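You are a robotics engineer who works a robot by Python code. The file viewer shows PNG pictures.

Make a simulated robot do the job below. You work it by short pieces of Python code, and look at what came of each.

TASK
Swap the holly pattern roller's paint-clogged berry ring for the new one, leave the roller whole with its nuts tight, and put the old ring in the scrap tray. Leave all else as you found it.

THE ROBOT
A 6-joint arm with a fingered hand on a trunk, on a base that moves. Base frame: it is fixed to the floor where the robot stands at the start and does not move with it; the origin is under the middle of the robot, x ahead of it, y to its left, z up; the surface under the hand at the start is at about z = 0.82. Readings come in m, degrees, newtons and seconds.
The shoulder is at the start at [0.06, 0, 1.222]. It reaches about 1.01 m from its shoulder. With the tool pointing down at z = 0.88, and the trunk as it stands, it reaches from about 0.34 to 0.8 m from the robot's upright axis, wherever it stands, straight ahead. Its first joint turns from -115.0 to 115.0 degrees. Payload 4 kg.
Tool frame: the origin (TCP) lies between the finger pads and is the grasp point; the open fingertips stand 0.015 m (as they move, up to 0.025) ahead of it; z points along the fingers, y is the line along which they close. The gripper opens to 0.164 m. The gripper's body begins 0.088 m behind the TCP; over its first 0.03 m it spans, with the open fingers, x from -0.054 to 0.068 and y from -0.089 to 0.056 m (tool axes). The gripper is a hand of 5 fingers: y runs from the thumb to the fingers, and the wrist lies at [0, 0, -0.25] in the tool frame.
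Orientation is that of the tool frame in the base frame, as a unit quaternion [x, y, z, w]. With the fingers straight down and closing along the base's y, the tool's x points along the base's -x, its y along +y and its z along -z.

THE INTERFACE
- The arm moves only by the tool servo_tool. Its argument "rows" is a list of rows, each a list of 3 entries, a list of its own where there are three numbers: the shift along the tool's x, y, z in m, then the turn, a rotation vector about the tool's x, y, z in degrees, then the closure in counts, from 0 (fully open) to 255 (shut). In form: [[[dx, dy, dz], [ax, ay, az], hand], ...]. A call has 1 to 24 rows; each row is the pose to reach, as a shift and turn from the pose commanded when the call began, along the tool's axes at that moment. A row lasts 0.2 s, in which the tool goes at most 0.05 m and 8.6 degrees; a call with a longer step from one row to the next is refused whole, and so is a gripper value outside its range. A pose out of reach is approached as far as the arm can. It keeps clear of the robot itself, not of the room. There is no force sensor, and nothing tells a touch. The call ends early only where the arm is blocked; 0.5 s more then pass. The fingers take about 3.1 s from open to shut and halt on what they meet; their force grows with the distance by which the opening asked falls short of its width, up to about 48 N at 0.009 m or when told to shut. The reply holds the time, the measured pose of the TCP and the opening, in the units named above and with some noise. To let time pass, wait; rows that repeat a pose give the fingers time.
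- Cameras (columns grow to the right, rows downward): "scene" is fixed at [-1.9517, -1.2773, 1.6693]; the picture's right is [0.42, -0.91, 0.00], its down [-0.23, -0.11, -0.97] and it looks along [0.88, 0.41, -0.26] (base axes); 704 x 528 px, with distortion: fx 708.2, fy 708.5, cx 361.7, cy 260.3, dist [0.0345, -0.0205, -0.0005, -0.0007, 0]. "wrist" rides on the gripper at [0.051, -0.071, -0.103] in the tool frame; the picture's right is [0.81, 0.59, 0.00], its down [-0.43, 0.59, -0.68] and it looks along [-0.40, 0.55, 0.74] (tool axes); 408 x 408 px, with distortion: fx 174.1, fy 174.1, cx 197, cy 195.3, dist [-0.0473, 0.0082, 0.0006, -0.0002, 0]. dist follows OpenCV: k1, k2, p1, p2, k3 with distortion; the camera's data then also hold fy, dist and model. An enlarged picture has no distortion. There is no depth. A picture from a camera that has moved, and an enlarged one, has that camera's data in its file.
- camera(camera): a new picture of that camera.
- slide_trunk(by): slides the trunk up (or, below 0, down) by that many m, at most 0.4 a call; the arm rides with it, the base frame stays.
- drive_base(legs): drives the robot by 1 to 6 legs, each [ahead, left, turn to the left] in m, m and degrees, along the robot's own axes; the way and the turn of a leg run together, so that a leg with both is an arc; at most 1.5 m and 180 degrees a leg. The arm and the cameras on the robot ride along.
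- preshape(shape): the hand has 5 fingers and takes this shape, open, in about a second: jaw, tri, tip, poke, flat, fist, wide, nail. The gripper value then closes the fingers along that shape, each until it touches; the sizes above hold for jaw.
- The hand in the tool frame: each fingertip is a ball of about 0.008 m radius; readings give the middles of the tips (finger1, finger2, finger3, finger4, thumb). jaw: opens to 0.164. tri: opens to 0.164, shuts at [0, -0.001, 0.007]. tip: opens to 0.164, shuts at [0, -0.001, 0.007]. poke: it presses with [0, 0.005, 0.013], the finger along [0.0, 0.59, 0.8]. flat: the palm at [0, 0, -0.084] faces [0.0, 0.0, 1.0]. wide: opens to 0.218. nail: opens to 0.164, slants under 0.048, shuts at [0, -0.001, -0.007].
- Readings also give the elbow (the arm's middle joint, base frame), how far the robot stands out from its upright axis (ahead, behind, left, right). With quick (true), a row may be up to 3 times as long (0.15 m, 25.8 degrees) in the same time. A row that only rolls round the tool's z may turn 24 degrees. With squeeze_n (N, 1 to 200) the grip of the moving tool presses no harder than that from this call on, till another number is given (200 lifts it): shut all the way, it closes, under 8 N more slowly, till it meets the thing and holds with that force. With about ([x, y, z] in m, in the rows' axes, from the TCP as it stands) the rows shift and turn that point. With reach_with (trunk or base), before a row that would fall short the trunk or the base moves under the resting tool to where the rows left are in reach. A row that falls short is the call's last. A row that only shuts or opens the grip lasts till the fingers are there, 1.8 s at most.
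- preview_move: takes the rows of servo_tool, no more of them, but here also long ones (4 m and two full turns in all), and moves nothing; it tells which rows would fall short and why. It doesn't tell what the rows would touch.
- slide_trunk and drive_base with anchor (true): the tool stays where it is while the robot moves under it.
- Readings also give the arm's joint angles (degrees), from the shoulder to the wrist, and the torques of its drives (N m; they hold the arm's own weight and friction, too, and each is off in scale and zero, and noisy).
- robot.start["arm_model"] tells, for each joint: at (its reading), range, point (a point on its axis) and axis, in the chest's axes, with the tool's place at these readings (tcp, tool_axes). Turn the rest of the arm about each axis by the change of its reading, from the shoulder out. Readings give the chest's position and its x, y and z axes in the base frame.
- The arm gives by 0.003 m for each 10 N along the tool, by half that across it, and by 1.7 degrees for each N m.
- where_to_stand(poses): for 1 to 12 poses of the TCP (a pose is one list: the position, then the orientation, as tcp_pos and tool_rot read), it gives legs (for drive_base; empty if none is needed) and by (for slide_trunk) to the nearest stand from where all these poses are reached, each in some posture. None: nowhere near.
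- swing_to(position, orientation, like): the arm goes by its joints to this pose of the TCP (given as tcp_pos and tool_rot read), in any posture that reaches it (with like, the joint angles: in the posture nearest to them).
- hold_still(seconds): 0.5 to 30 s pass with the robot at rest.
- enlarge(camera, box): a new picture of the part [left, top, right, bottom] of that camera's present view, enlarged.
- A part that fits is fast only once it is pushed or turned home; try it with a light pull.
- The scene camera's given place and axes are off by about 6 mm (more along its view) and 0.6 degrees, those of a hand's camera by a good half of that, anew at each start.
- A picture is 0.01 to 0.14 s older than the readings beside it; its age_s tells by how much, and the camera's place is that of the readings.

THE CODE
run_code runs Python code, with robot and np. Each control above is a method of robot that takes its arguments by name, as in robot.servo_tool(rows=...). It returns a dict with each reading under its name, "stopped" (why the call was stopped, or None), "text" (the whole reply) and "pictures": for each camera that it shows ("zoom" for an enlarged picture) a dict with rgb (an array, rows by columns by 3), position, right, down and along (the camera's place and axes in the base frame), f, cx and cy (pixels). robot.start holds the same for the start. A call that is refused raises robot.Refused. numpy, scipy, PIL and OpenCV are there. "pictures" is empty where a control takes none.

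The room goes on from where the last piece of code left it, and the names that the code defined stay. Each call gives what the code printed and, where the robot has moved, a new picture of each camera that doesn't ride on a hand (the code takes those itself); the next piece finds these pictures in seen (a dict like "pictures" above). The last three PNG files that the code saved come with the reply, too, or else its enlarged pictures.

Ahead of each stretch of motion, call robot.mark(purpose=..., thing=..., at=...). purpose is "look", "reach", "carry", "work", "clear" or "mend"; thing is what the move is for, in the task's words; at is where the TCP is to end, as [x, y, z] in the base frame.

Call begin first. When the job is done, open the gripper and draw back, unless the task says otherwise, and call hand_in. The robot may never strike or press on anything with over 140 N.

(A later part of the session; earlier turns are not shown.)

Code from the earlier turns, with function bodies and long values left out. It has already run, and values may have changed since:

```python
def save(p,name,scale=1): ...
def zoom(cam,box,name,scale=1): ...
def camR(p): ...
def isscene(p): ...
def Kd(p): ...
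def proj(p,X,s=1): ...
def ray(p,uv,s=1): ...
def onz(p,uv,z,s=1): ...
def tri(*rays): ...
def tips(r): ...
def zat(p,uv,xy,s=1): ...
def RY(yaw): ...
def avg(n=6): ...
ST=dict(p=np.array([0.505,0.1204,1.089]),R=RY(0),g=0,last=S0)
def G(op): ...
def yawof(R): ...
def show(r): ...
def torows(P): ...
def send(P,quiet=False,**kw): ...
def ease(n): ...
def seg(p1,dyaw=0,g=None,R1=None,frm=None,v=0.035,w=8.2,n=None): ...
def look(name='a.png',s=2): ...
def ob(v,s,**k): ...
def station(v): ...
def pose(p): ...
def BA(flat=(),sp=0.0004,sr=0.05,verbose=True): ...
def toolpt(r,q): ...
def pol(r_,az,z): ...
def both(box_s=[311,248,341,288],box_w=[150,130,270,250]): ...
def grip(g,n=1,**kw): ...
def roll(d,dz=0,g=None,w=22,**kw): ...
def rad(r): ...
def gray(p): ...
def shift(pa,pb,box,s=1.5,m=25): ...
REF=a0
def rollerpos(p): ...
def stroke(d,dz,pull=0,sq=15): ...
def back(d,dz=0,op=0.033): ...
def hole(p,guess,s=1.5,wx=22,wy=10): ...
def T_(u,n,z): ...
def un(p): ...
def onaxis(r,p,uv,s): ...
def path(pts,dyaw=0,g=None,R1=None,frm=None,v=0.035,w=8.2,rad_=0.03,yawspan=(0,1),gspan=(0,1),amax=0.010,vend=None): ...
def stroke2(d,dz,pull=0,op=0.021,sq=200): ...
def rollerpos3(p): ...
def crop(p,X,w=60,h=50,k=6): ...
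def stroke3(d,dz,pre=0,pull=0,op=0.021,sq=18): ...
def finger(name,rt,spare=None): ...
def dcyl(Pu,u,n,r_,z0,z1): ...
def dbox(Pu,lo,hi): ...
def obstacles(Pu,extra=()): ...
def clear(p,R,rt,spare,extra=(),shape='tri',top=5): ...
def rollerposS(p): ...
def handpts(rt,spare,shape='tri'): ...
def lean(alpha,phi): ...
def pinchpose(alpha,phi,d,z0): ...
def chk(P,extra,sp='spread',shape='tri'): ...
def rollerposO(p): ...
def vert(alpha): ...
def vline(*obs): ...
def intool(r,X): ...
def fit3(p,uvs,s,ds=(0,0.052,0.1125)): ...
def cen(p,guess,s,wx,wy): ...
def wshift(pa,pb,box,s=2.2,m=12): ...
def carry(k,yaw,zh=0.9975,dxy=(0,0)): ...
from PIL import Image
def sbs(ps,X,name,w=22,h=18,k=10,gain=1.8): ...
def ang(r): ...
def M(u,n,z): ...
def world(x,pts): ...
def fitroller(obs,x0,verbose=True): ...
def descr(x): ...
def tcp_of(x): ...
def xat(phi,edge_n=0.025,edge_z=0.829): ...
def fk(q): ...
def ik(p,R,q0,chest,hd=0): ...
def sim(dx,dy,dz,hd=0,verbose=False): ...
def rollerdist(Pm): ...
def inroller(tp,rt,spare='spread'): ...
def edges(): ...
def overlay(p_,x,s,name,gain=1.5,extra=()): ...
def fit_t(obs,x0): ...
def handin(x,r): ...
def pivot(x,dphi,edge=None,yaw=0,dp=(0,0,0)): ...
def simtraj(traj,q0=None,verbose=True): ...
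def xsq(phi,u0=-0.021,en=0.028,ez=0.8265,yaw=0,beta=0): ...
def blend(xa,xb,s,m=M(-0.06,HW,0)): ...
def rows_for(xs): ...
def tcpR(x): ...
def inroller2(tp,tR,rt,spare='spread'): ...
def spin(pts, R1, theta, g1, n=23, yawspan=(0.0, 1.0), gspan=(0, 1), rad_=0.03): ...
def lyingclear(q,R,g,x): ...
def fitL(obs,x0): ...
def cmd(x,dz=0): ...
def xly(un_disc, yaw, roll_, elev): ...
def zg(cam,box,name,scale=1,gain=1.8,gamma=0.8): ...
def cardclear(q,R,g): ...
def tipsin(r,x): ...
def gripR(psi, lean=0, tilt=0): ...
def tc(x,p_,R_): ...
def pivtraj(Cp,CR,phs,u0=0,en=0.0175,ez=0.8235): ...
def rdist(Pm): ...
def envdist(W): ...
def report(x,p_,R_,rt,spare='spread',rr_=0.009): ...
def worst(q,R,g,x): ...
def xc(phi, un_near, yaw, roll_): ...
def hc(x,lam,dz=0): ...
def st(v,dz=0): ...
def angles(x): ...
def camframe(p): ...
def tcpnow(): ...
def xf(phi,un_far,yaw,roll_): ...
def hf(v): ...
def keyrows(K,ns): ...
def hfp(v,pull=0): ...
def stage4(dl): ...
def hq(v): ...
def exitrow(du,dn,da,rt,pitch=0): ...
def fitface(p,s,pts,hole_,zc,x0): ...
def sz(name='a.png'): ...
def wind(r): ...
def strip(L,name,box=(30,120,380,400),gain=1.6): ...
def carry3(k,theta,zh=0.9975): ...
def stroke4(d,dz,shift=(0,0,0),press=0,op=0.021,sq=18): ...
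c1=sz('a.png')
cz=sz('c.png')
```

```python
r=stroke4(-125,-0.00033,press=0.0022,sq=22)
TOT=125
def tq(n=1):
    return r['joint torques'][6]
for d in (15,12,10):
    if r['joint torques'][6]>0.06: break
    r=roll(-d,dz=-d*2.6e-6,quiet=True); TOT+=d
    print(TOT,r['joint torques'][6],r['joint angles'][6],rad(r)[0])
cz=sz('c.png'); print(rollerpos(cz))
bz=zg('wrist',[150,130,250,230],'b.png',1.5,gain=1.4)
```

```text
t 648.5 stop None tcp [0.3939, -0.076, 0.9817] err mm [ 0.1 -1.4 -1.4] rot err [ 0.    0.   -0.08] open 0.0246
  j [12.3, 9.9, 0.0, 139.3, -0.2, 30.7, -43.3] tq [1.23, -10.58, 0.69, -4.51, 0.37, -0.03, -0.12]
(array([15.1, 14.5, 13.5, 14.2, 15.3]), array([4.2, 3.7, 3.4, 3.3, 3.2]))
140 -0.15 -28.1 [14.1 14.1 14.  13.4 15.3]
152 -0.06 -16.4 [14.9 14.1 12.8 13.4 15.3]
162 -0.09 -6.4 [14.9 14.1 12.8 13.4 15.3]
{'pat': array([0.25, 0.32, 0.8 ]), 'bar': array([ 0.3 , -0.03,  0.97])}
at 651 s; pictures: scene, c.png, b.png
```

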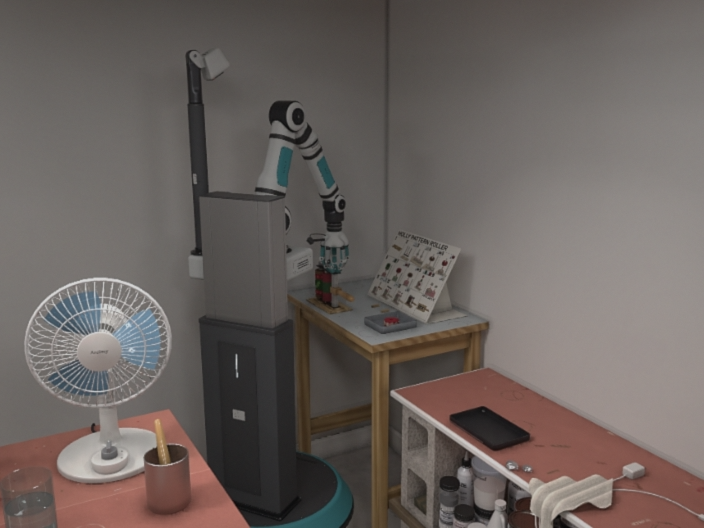

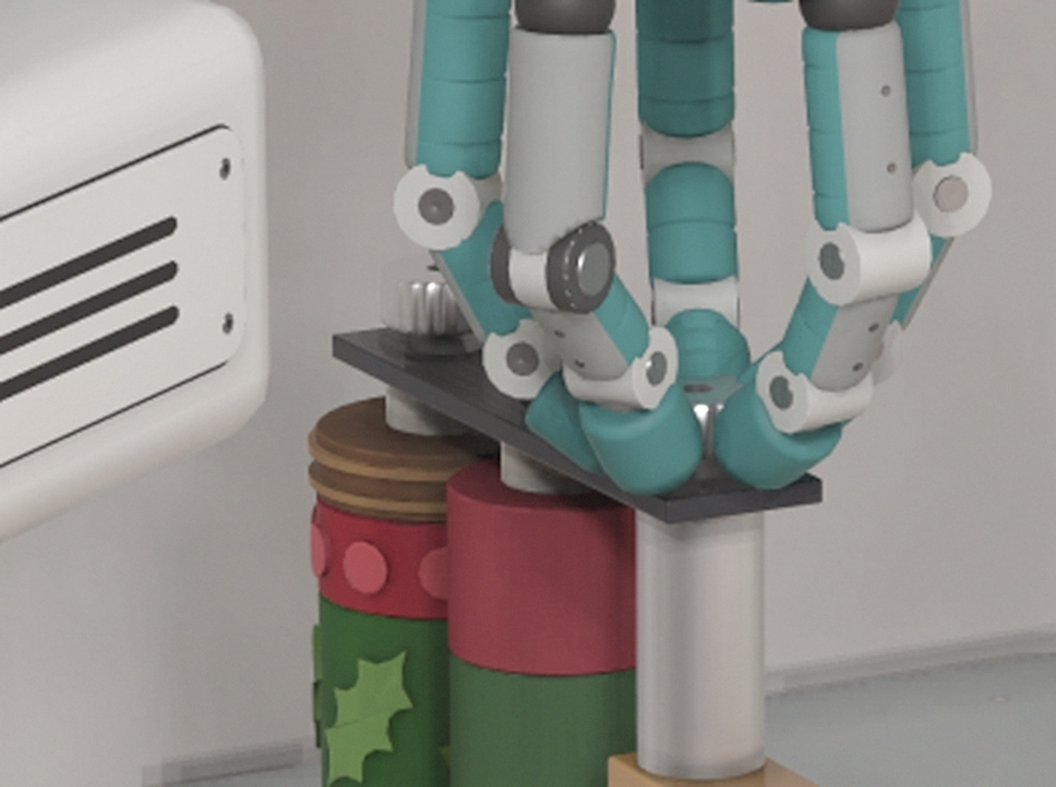

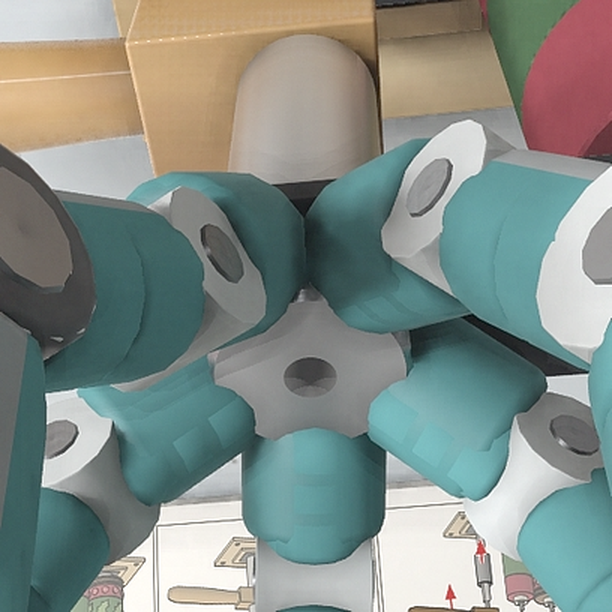

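```python
print(hole(cz,(698,388),wx=18,wy=7), np.array(r['fingertips'])*1000)
for d in (8,8,8,8,8):
    r=roll(-d,dz=-d*2.6e-6,quiet=True); TOT+=d
    cz=sz('c.png'); rp=rollerpos(cz)
    print(TOT,r['joint torques'][6],r['joint angles'][6],rad(r)[0],rp,hole(cz,(698,388),wx=14,wy=7))
    if r['joint torques'][6]>0.04 or abs(rp['bar'][0]-0.4)>1.5: break
bz=zg('wrist',[150,130,250,230],'b.png',1.5,gain=1.4)
```

```text
[690.2 388.7] [[ 13.1  -7.    4.1]
 [  7.5  11.9   3.1]
 [ -7.1  10.7   3.1]
 [-13.2  -2.2   3.4]
 [  0.  -15.3   3.2]]
170 -0.13 1.1 [14.4 14.1 13.5 13.4 15.3] {'pat': array([-0.53,  0.19,  0.8 ]), 'bar': array([-0.7 ,  0.07,  0.97])} [696.1 388.4]
178 -0.07 9.0 [15.6 14.3 13.9 14.9 15.1] {'pat': array([-0.41,  0.32,  0.8 ]), 'bar': array([-0.16,  0.15,  0.98])} [696.4 388. ]
186 -0.05 16.9 [15.8 15.4 14.7 14.6 16.6] {'pat': array([-0.58,  0.26,  0.8 ]), 'bar': array([-0.3 ,  0.1 ,  0.97])} [697.4 388.3]
194 -0.1 24.9 [15.3 16.3 16.3 15.8 14.7] {'pat': array([-0.37,  0.29,  0.81]), 'bar': array([-0.91, -0.09,  0.95])} [697.5 390.1]
202 -0.08 33.0 [18.1 18.5 18.7 17.7 17.5] {'pat': array([0.08, 0.39, 0.8 ]), 'bar': array([ 0.43, -0.02,  0.92])} [690.4 381.8]
at 656 s; pictures: scene, c.png, b.png
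```

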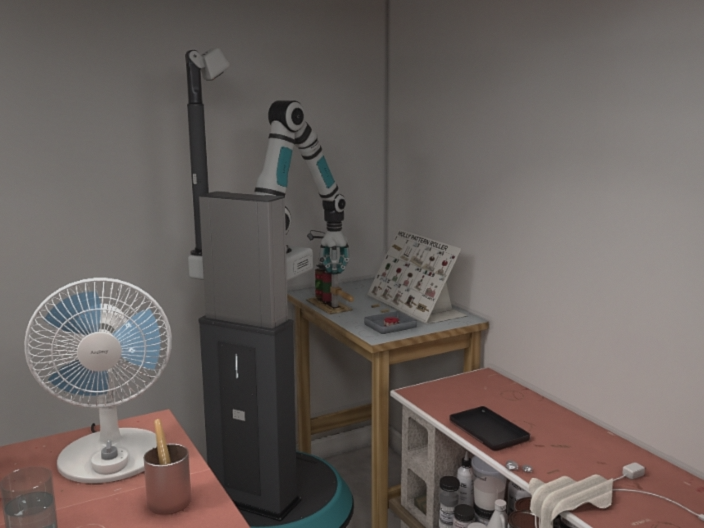

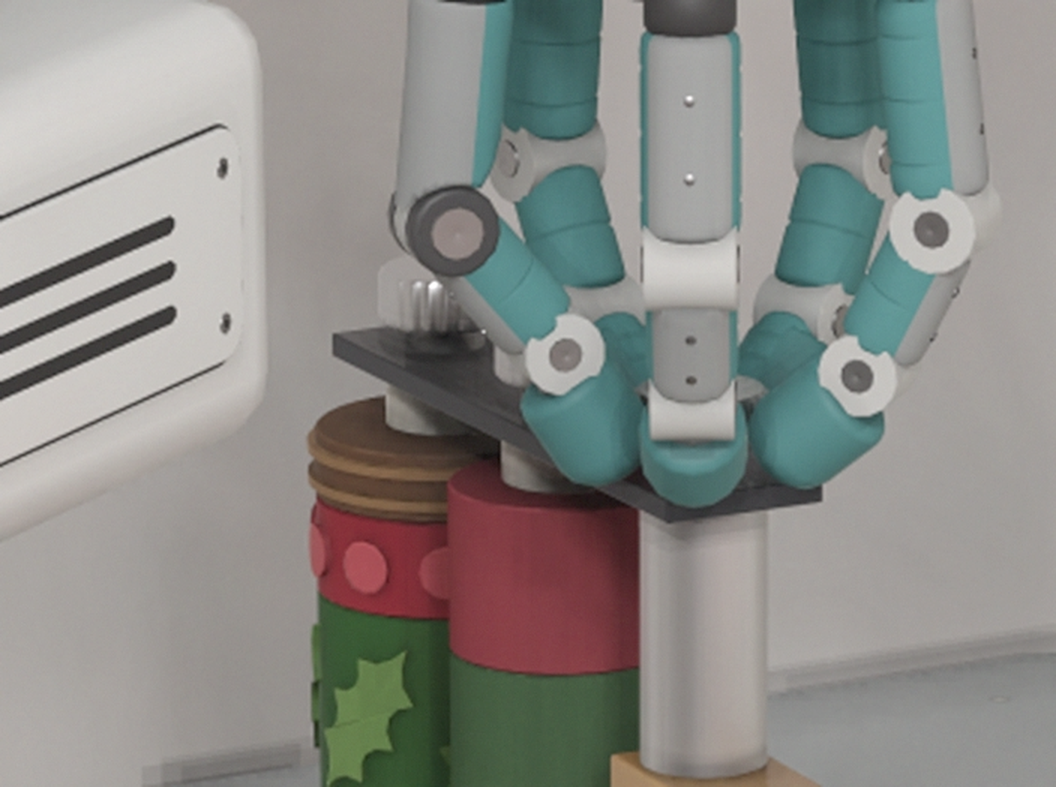

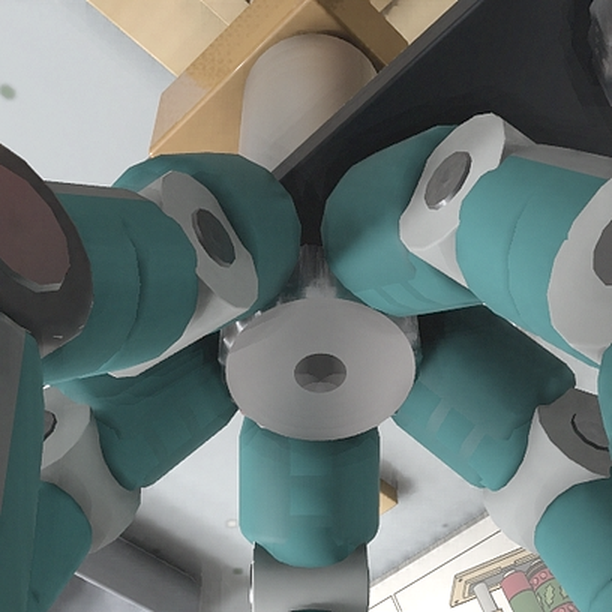

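```python
def wz(): 
    p=robot.enlarge(camera='wrist',box=[175,160,230,215])['pictures']['zoom']; return np.asarray(p['rgb'])
ims=[wz()]
for d in (7,7,7):
    r=roll(-d,dz=-d*2.6e-6,quiet=True); TOT+=d
    cz=sz('c.png'); rp=rollerpos(cz); ims.append(wz())
    print(TOT,r['joint torques'][6],r['joint angles'][6],rad(r)[0],rp)
    if r['joint torques'][6]>0.04 or abs(rp['bar'][0]-0.4)>1.5: break
im=np.hstack(ims); im=np.clip(im*1.3,0,255).astype(np.uint8); Image.fromarray(im).save('b.png')
```

```text
209 -0.11 40.7 [16.3 17.1 17.  16.  15.5] {'pat': array([-0.04,  0.37,  0.8 ]), 'bar': array([0.24, 0.13, 0.95])}
216 -0.12 47.7 [17.1 17.  17.8 16.  17.1] {'pat': array([-0.02,  0.55,  0.8 ]), 'bar': array([0.52, 0.22, 0.92])}
223 -0.1 54.4 [20.1 20.5 20.4 18.3 19.2] {'pat': array([0.03, 0.6 , 0.8 ]), 'bar': array([0.5 , 0.23, 0.92])}
at 660 s; pictures: scene, c.png, b.png
```

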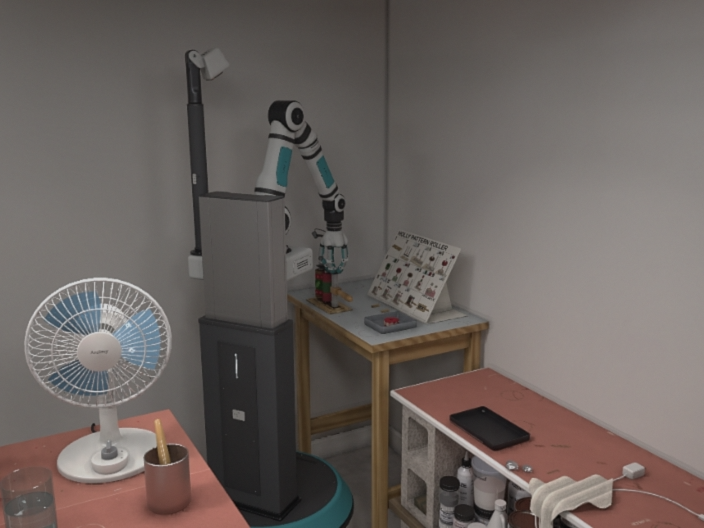

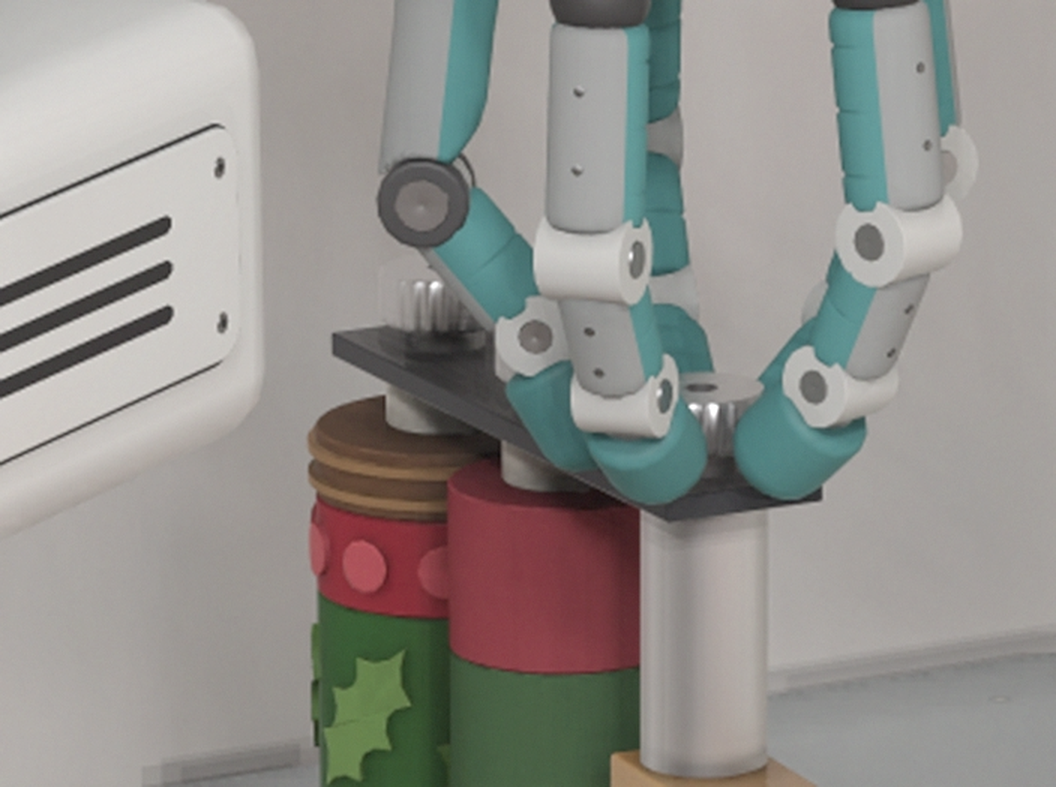

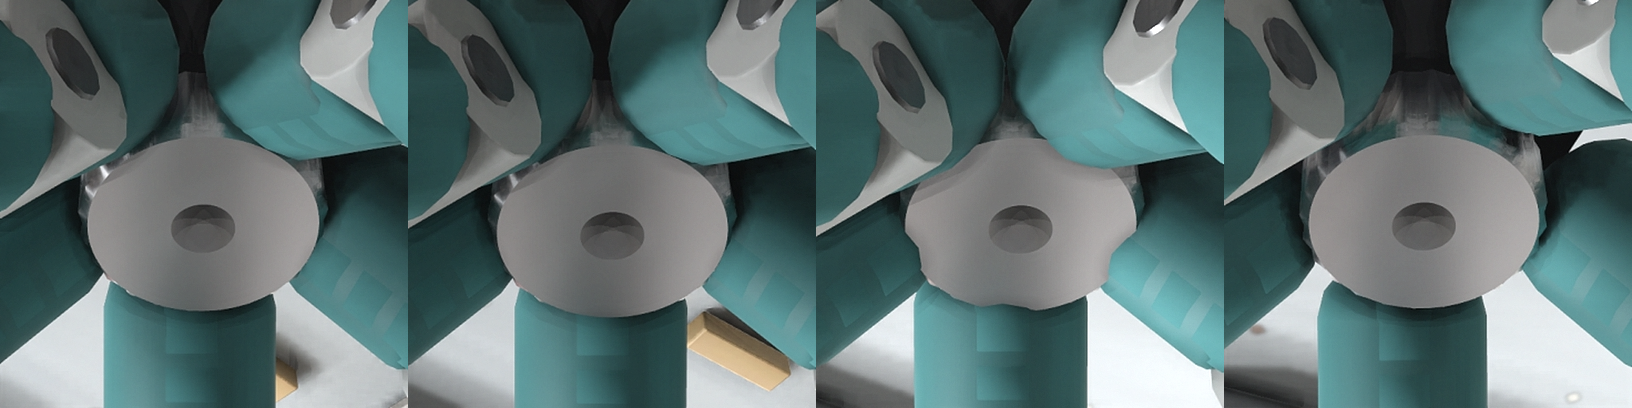

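```python
robot.mark(purpose='mend',thing='grip the third nut anew, as the fingers chatter',at=[float(x) for x in ST['p']+[0,0,0.002]])
P=[(ST['p'],ST['R'],G(0.034)),(ST['p']+[0,0,0.001],ST['R'],G(0.034)),(ST['p']+[0,0,0.002],ST['R'],G(0.034))]
r=send(P); print(rad(r), ST['p'])
cz=sz('c.png'); print(rollerpos(cz), hole(cz,(700,388),wx=20,wy=8))
bz=zg('wrist',[170,150,230,210],'b.png',2,gain=1.4)
```

```text
t 661.1 stop None tcp [0.3945, -0.0735, 0.9829] err mm [ 0.7  1.1 -1.9] rot err [-0.07 -0.25  0.18] open 0.035
  j [12.2, 9.9, 0.0, 139.1, 0.0, 30.9, 54.3] tq [1.14, -9.2, 0.85, -3.11, 0.36, -0.35, -0.16]
(array([22.6, 25.2, 22.2, 24.1, 25. ]), array([6.2, 7.9, 5.5, 5.1, 5.5])) [ 0.3938 -0.0746  0.9848]
{'pat': array([-0.02,  0.55,  0.8 ]), 'bar': array([0.51, 0.23, 0.91])} [699.3 387.7]
at 661 s; pictures: scene, c.png, b.png
```

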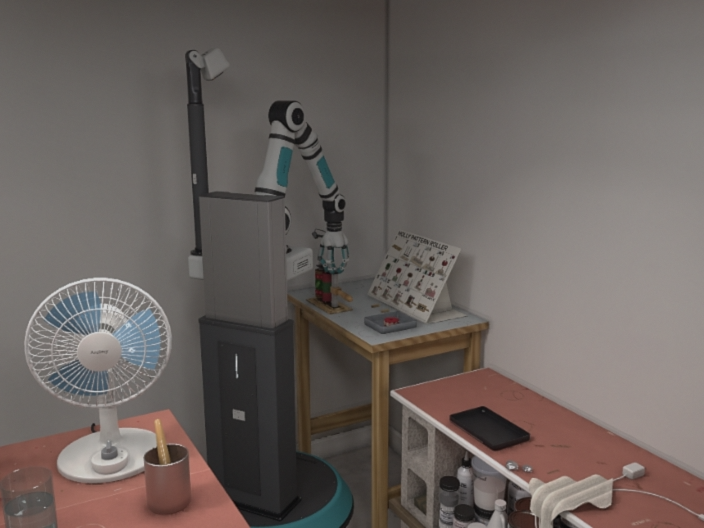

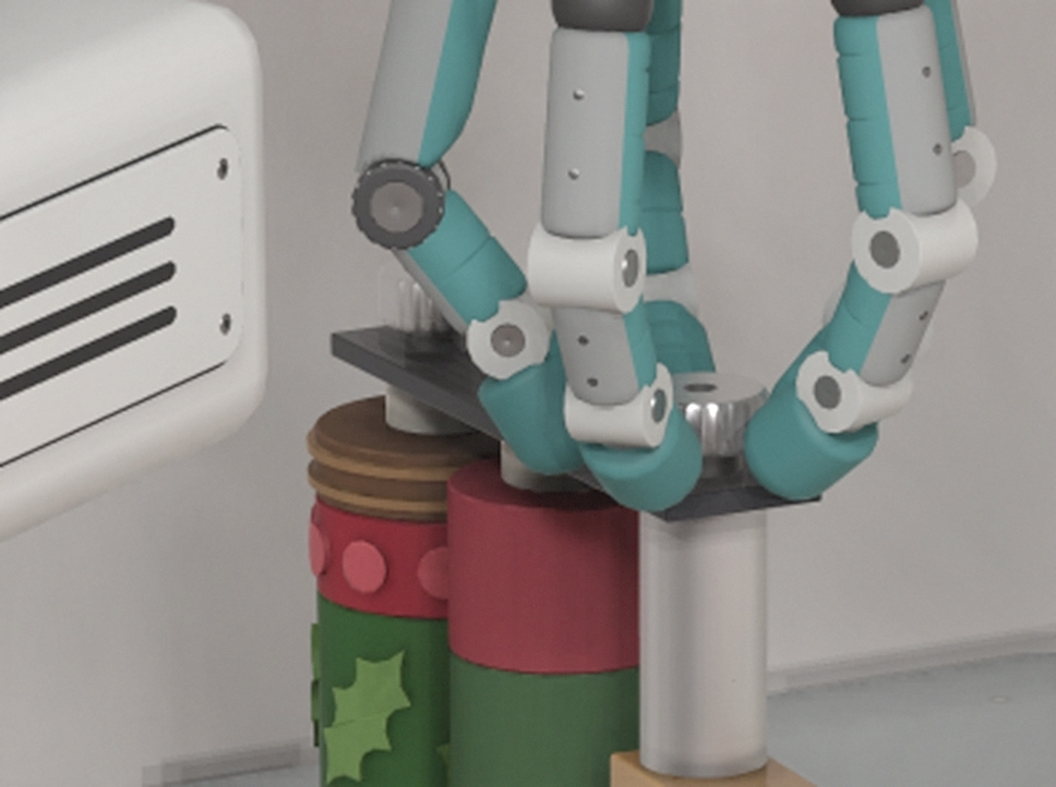

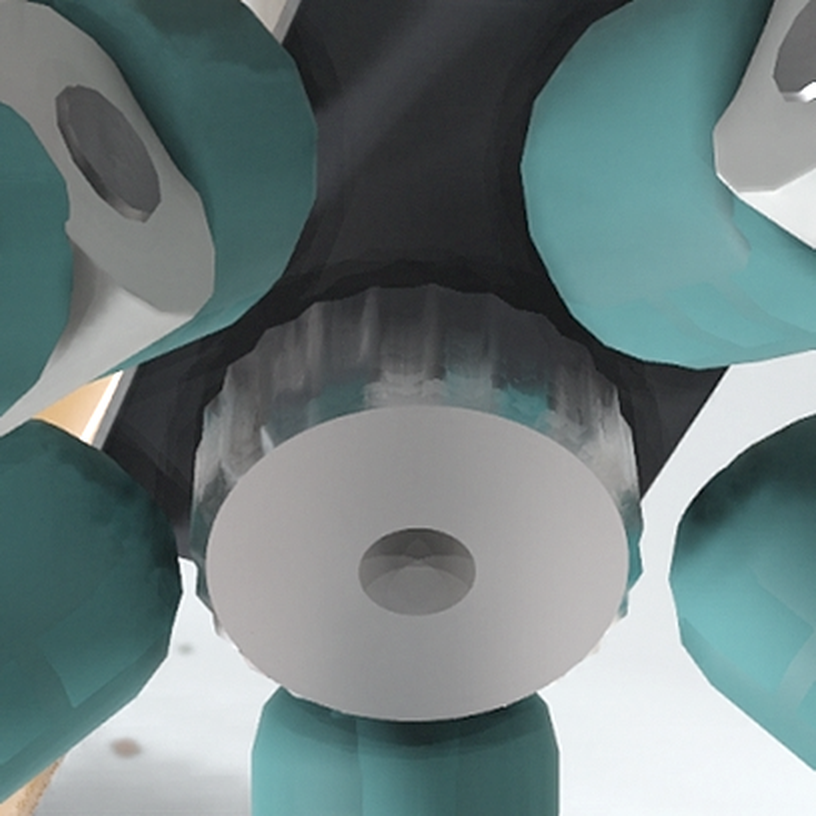

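```python
H=[]
for i in range(6):
    cz=sz('c.png'); rp=rollerpos(cz); H.append(np.r_[hole(cz,(700,388),wx=20,wy=8),rp['bar'],rp['pat']])
print(np.array(H)); print(hole(REF,(699,388),wx=20,wy=8))
im=np.asarray(REF['rgb']); im=np.clip(255*(im/255*1.6)**0.8,0,255).astype(np.uint8); Image.fromarray(im).resize((1056,int(im.shape[0]*1.5)),Image.LANCZOS).save('a.png')
```

```text
[[699.3  387.7    0.52   0.23   0.91  -0.01   0.55   0.8 ]
 [699.2  387.7    0.51   0.23   0.91  -0.01   0.55   0.8 ]
 [699.3  387.7    0.52   0.23   0.91  -0.02   0.55   0.8 ]
 [699.2  387.7    0.51   0.23   0.91  -0.02   0.55   0.8 ]
 [699.1  387.7    0.51   0.23   0.91  -0.02   0.55   0.8 ]
 [699.2  387.7    0.51   0.23   0.91  -0.02   0.55   0.8 ]]
[698.  388.1]
at 661 s; pictures: c.png, a.png
```

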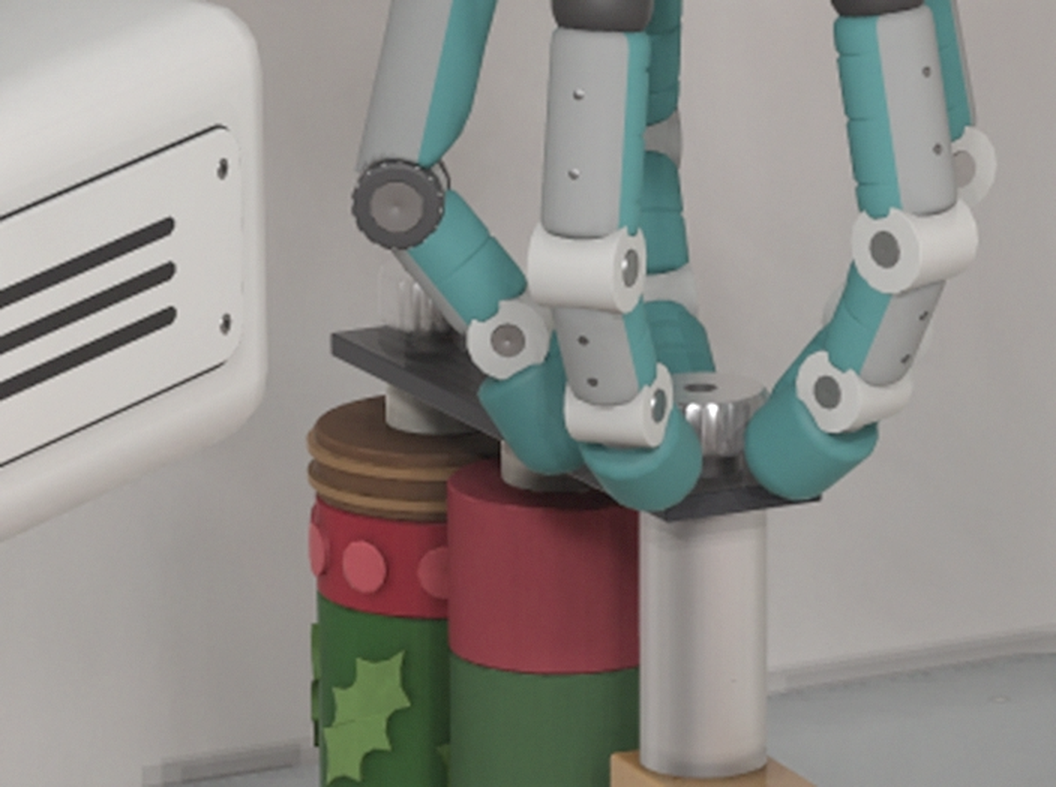

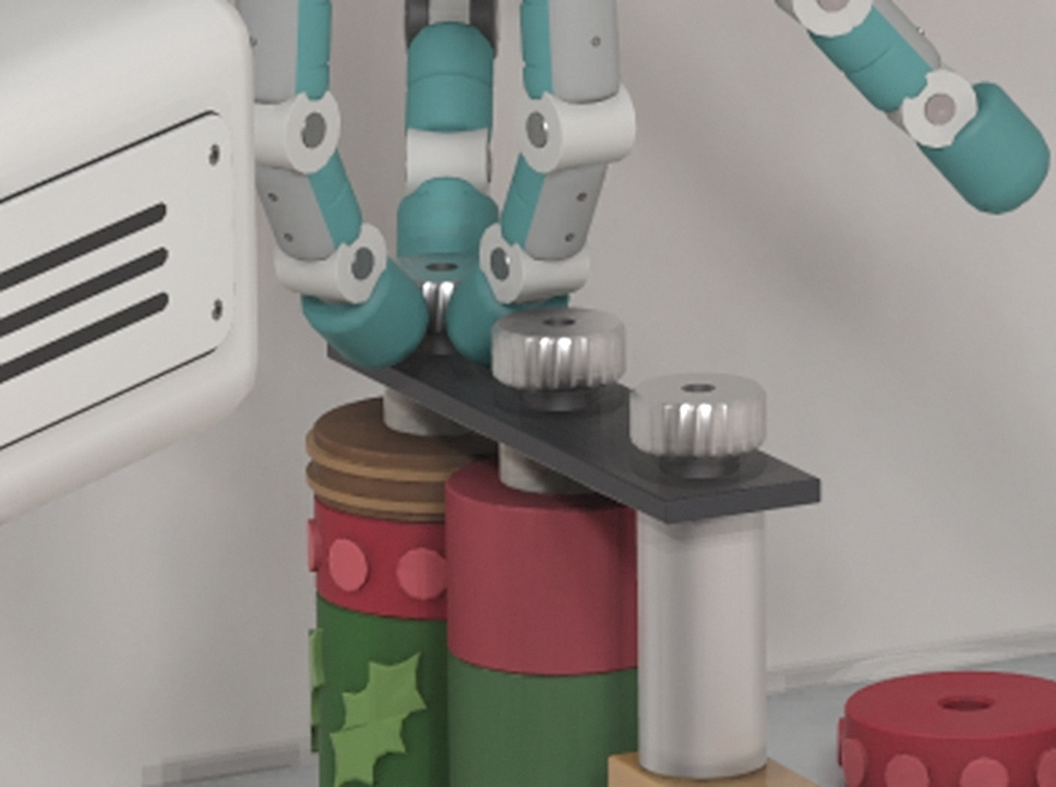

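```python
robot.mark(purpose='work',thing='tighten the third nut',at=[float(x) for x in ST['p']+[0,0,-0.0015]])
p0=ST['p']+[0,0,0.0003]
P=[(p0,ST['R'],G(0.021)),(p0+[0,0,-0.0015],ST['R'],G(0.021))]
P+=seg(P[-1][0],dyaw=-8,w=22,frm=P[-1])
r=send(P,squeeze_n=18); print(rad(r)); TOT2=8
ims=[wz()]
for d in (7,7,7):
    if r['joint torques'][6]>0.04 or rad(r)[0].mean()<15.8: break
    r=roll(-d,dz=-d*2.6e-6,quiet=True); TOT2+=d
    cz=sz('c.png'); rp=rollerpos(cz); ims.append(wz())
    print(TOT2,r['joint torques'][6],r['joint angles'][6],rad(r)[0],rp)
    if abs(rp['bar'][0]-0.4)>1.5: break
cz=sz('c.png')
im=np.hstack(ims); im=np.clip(im*1.3,0,255).astype(np.uint8); Image.fromarray(im).save('b.png')
```

```text
t 662.8 stop None tcp [0.395, -0.0763, 0.9835] err mm [ 1.2 -1.7 -0.1] rot err [-0.08 -0.24  0.29] open 0.0259
  j [12.3, 9.9, 0.0, 139.1, -0.1, 30.9, 62.2] tq [0.53, -6.74, 0.77, -3.61, 0.39, -0.77, 0.05]
(array([19.6, 19.8, 20.1, 19. , 19.8]), array([4.9, 6.6, 5.6, 7.1, 6.2]))
at 663 s; pictures: scene, c.png, b.png
```

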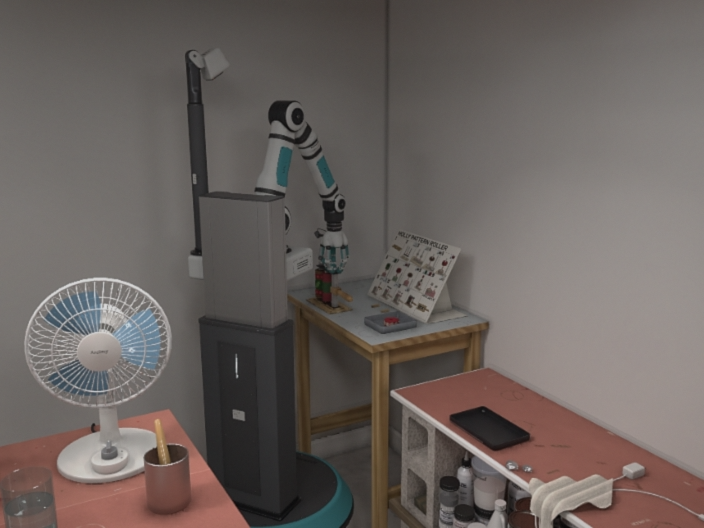

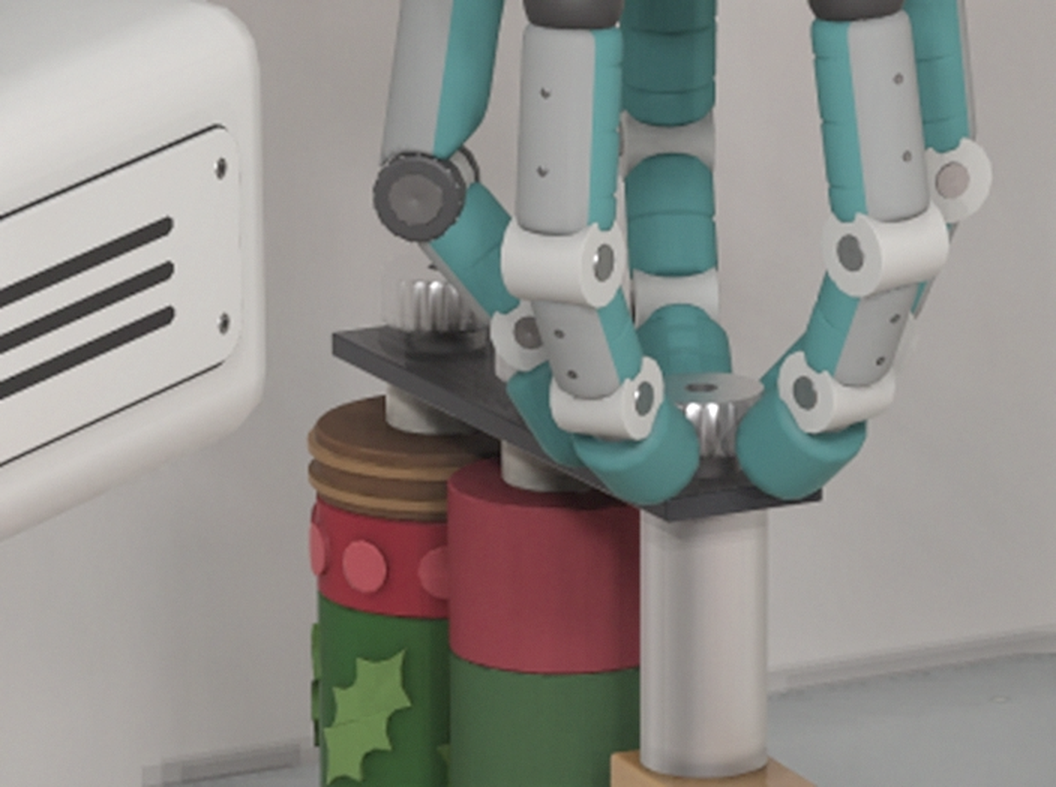

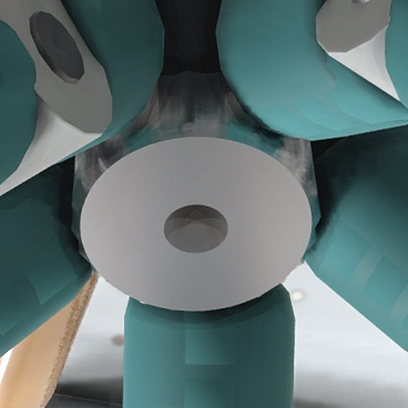

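```python
ims=[wz()]
for d in (6,6):
    r=roll(-d,quiet=True); TOT2+=d
    cz=sz('c.png'); rp=rollerpos(cz); ims.append(wz())
    print(TOT2,r['joint torques'],r['joint angles'][6],rad(r)[0],rp)
    if r['joint torques'][6]>0.17 or abs(rp['bar'][0]-0.4)>1.5: break
im=np.hstack(ims); im=np.clip(im*1.3,0,255).astype(np.uint8); Image.fromarray(im).save('b.png')
```

```text
14 [0.3, -6.67, 0.68, -3.16, 0.29, -0.73, 0.06] 67.8 [19.9 19.7 19.5 18.7 19.8] {'pat': array([0.02, 0.56, 0.8 ]), 'bar': array([0.46, 0.24, 0.93])}
20 [-0.03, -6.96, 0.67, -2.87, 0.48, -0.42, 0.0] 73.3 [19.9 19.6 19.5 18.8 18.8] {'pat': array([-0.04,  0.55,  0.8 ]), 'bar': array([0.39, 0.21, 0.94])}
at 664 s; pictures: scene, c.png, b.png
```

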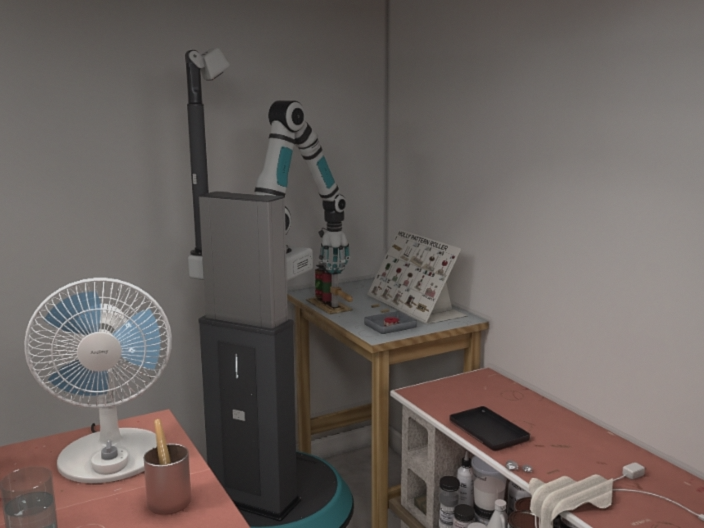

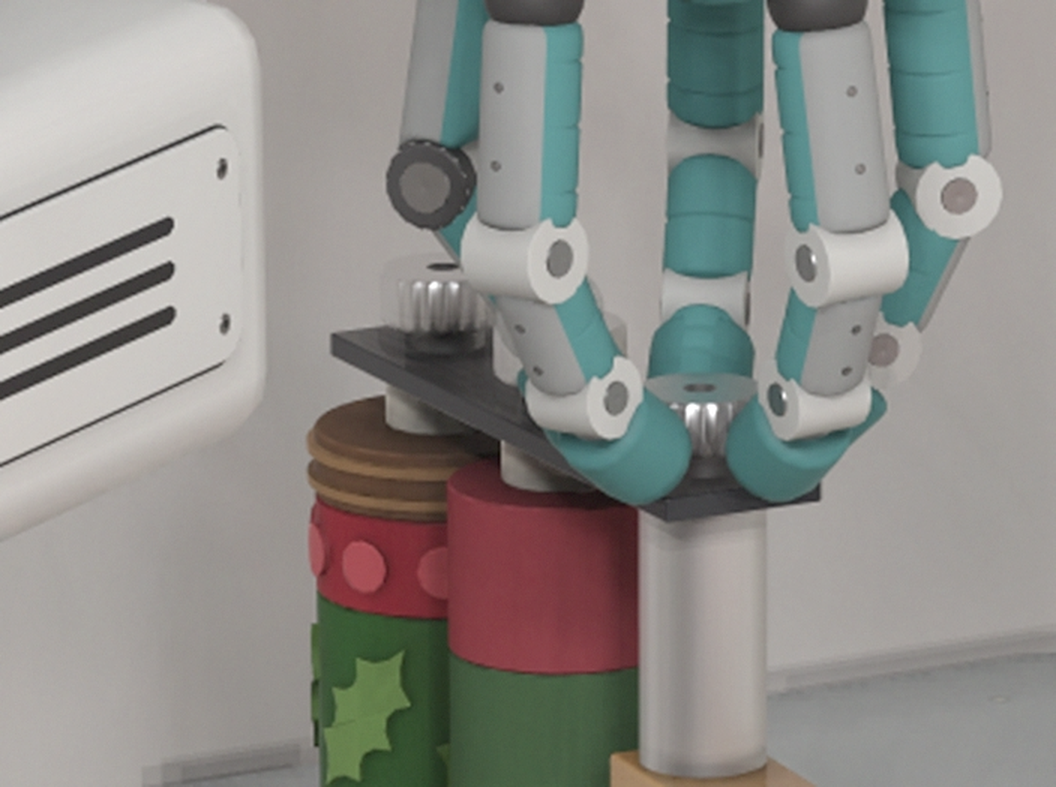

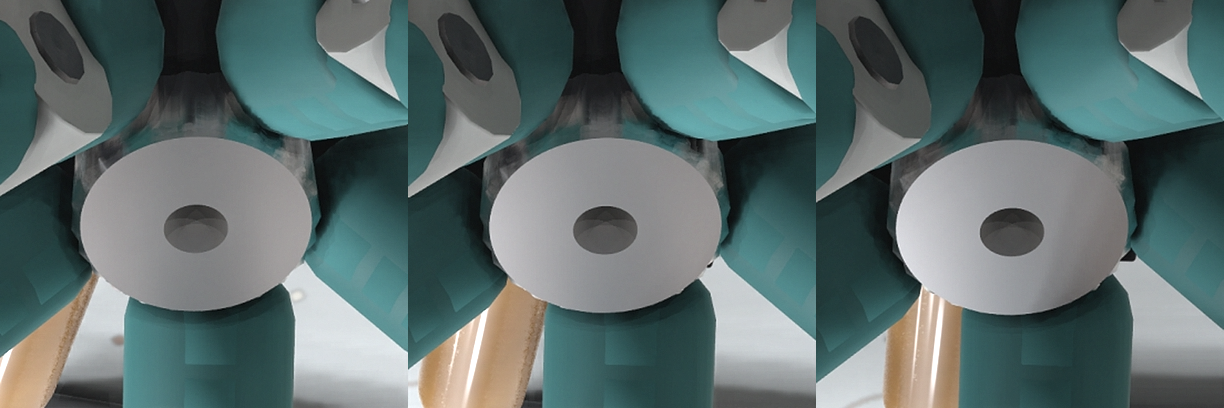

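```python
def wz2():
    p=robot.enlarge(camera='wrist',box=[180,160,226,206])['pictures']['zoom']; a=np.asarray(p['rgb']).astype(float)
    return np.clip(255*(a/255*1.5)**0.6,0,255).astype(np.uint8)
def sz2():
    p=robot.enlarge(camera='scene',box=[330,264,337,271])['pictures']['zoom']; a=np.asarray(p['rgb']).astype(float)
    return np.clip(255*(a/255*1.6)**0.8,0,255).astype(np.uint8)
W=[wz2()];S=[sz2()]
for d in (6,6):
    r=roll(-d,quiet=True); TOT2+=d
    cz=sz('c.png'); rp=rollerpos(cz); W.append(wz2()); S.append(sz2())
    print(TOT2,r['joint torques'],r['joint angles'][6],rad(r)[0],rp,hole(cz,(700,388),wx=20,wy=8))
    if r['joint torques'][6]>0.17 or abs(rp['bar'][0]-0.4)>1.5: break
im=Image.fromarray(np.hstack(W)); im.resize((int(im.width*1.4),int(im.height*1.4)),Image.LANCZOS).save('b.png'); Image.fromarray(np.hstack(S)).save('a.png')
```

```text
26 [0.51, -8.0, 0.71, -3.25, 0.51, -0.56, 0.11] 79.6 [19.1 20.1 19.4 19.4 18.8] {'pat': array([0.03, 0.56, 0.8 ]), 'bar': array([0.42, 0.21, 0.94])} [700.3 387.7]
32 [1.73, -7.92, 0.7, -3.34, 0.09, -0.32, 0.02] 85.5 [18.2 20.1 19.  19.1 18.8] {'pat': array([0.26, 0.69, 0.8 ]), 'bar': array([0.73, 0.27, 0.95])} [703.9 387.2]
at 665 s; pictures: scene, c.png, b.png
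```

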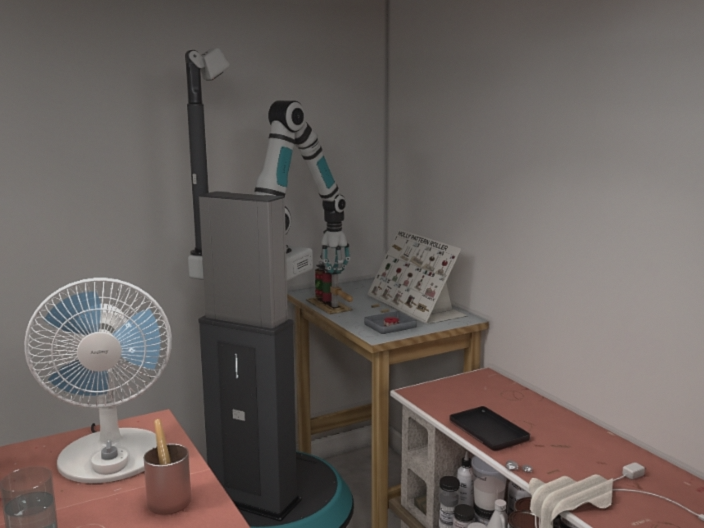

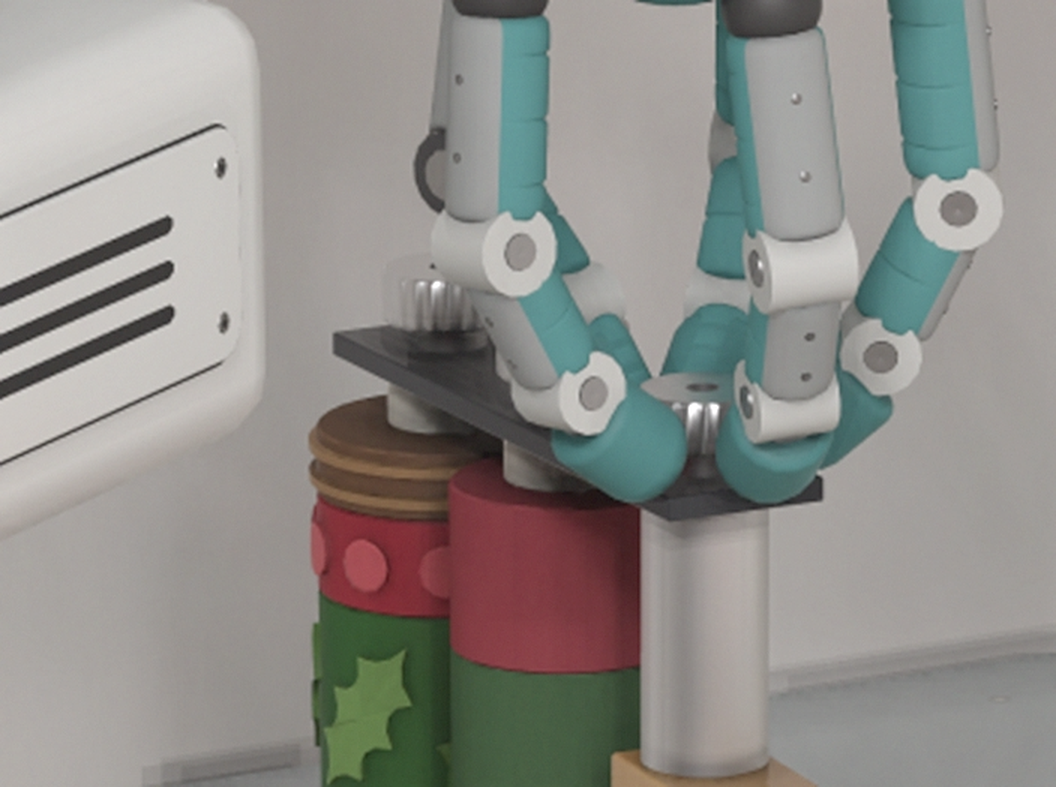

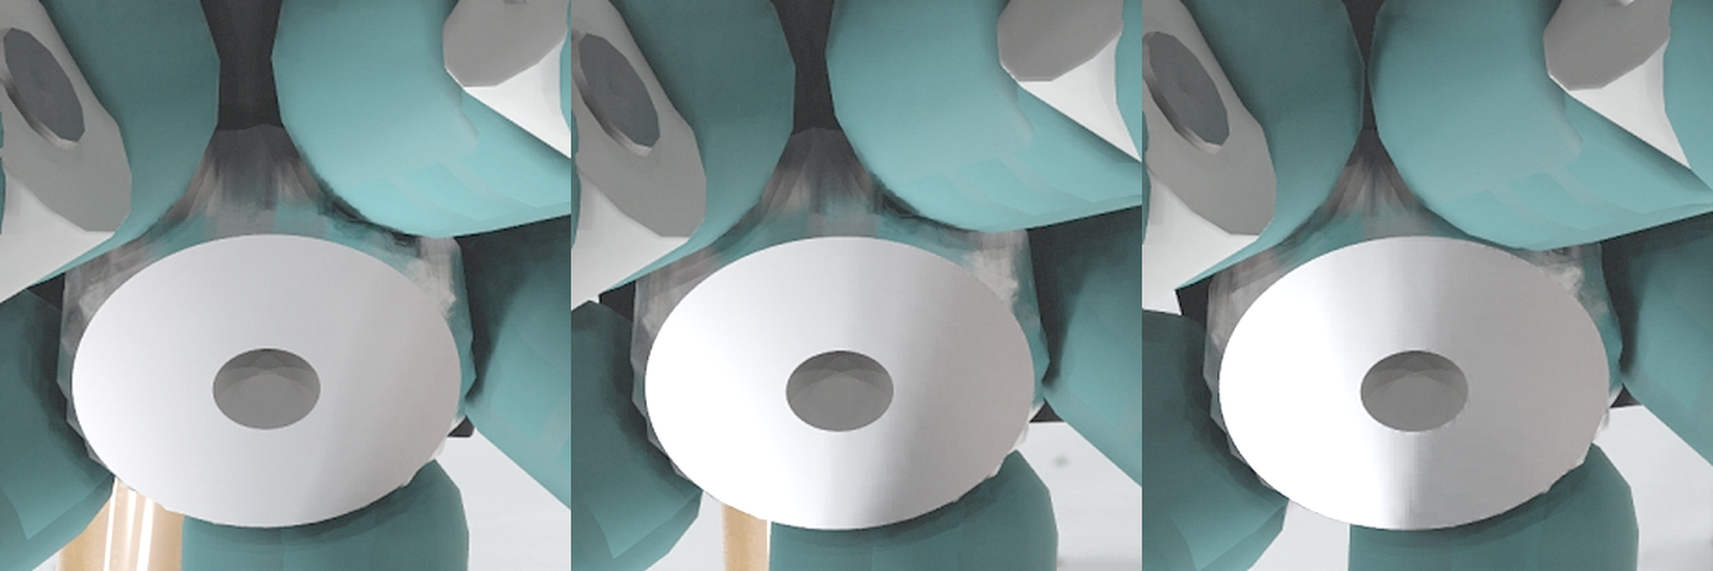

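```python
T=[]
for i in range(6):
    q=robot.camera(camera='wrist'); T.append(q.get('joint torques'))
print(T, q.keys())
def edge_y(p,xs,y0,y1,s=1.5):
    g=gray(p); out=[]
    for x in xs:
        col=g[int(y0/s):int(y1/s)+1,int(x/s)-2:int(x/s)+3].mean(1); d=np.abs(np.diff(col)); k=d.argmax(); a=max(k-3,0); w=d[a:k+4]
        out.append(((w*np.arange(a,a+len(w))).sum()/w.sum()+1+int(y0/s))*s-0.5)
    return np.round(out,2)
cz=sz('c.png')
for p in (REF,cz): print(edge_y(p,[680,695,710,725],508,530), hole(p,(701,388),wx=22,wy=8))
```

```text
[None, None, None, None, None, None] dict_keys(['stopped', 'text', 'taken', 'pictures'])
[523.19 522.67 519.12 516.09] [698.  388.1]
[521.   519.51 516.37 514.7 ] [703.6 387.2]
at 665 s; pictures: c.png
```

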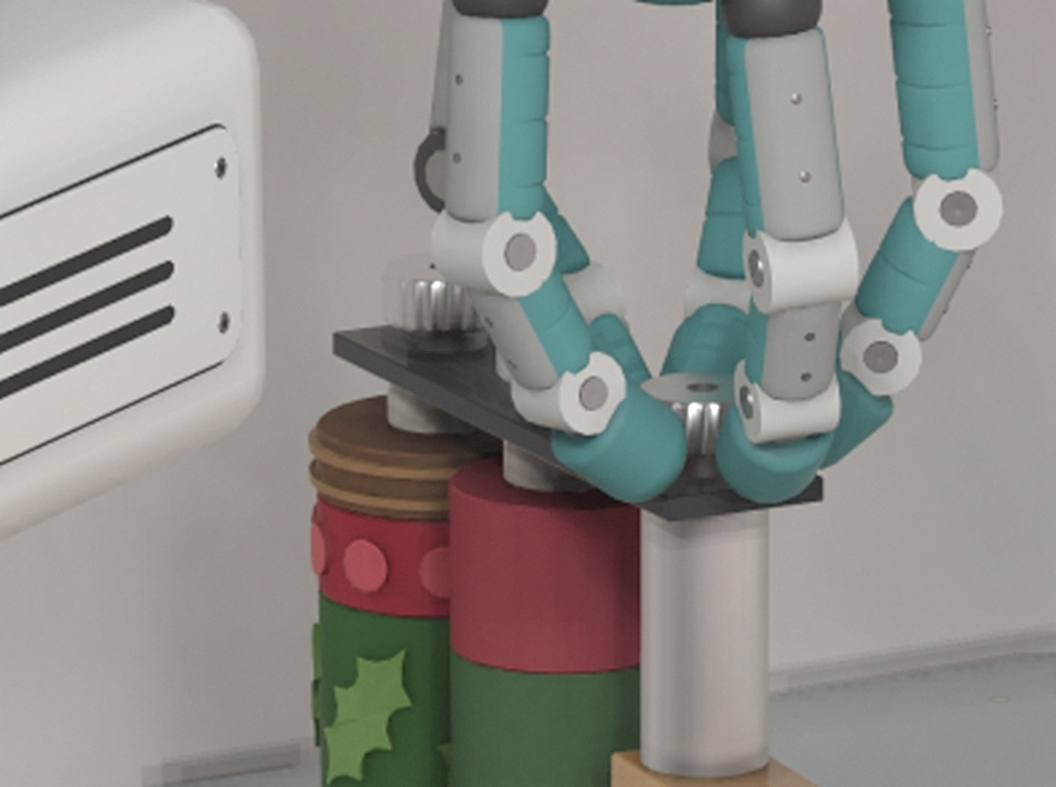

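```python
p0=ST['p'].copy()
P=[(p0,ST['R'],G(0.032))]+seg(p0+[0,0,0.0012],dyaw=8,w=22,frm=(p0,ST['R'],G(0.032)))
r=send(P); print(rad(r))
cz=sz('c.png'); print(rollerpos(cz),hole(cz,(700,388),wx=20,wy=8),edge_y(cz,[680,695,710,725],508,530))
bz=zg('wrist',[170,150,230,210],'b.png',2,gain=1.4)
```

```text
t 666.7 stop None tcp [0.3947, -0.0751, 0.9832] err mm [ 0.9 -0.5 -1.6] rot err [ 0.34 -0.   -0.49] open 0.0338
  j [12.6, 10.0, 0.0, 139.0, 0.7, 31.0, 77.9] tq [0.49, -8.23, 0.72, -2.08, 0.45, 0.19, -0.15]
(array([21.7, 24.5, 24.1, 24.7, 23. ]), array([5.5, 6.5, 6.9, 7.2, 5. ]))
{'pat': array([-0.13,  0.45,  0.8 ]), 'bar': array([ 0.09, -0.38,  0.92])} [699. 388.] [521.26 519.77 516.58 516.52]
at 667 s; pictures: scene, c.png, b.png
```

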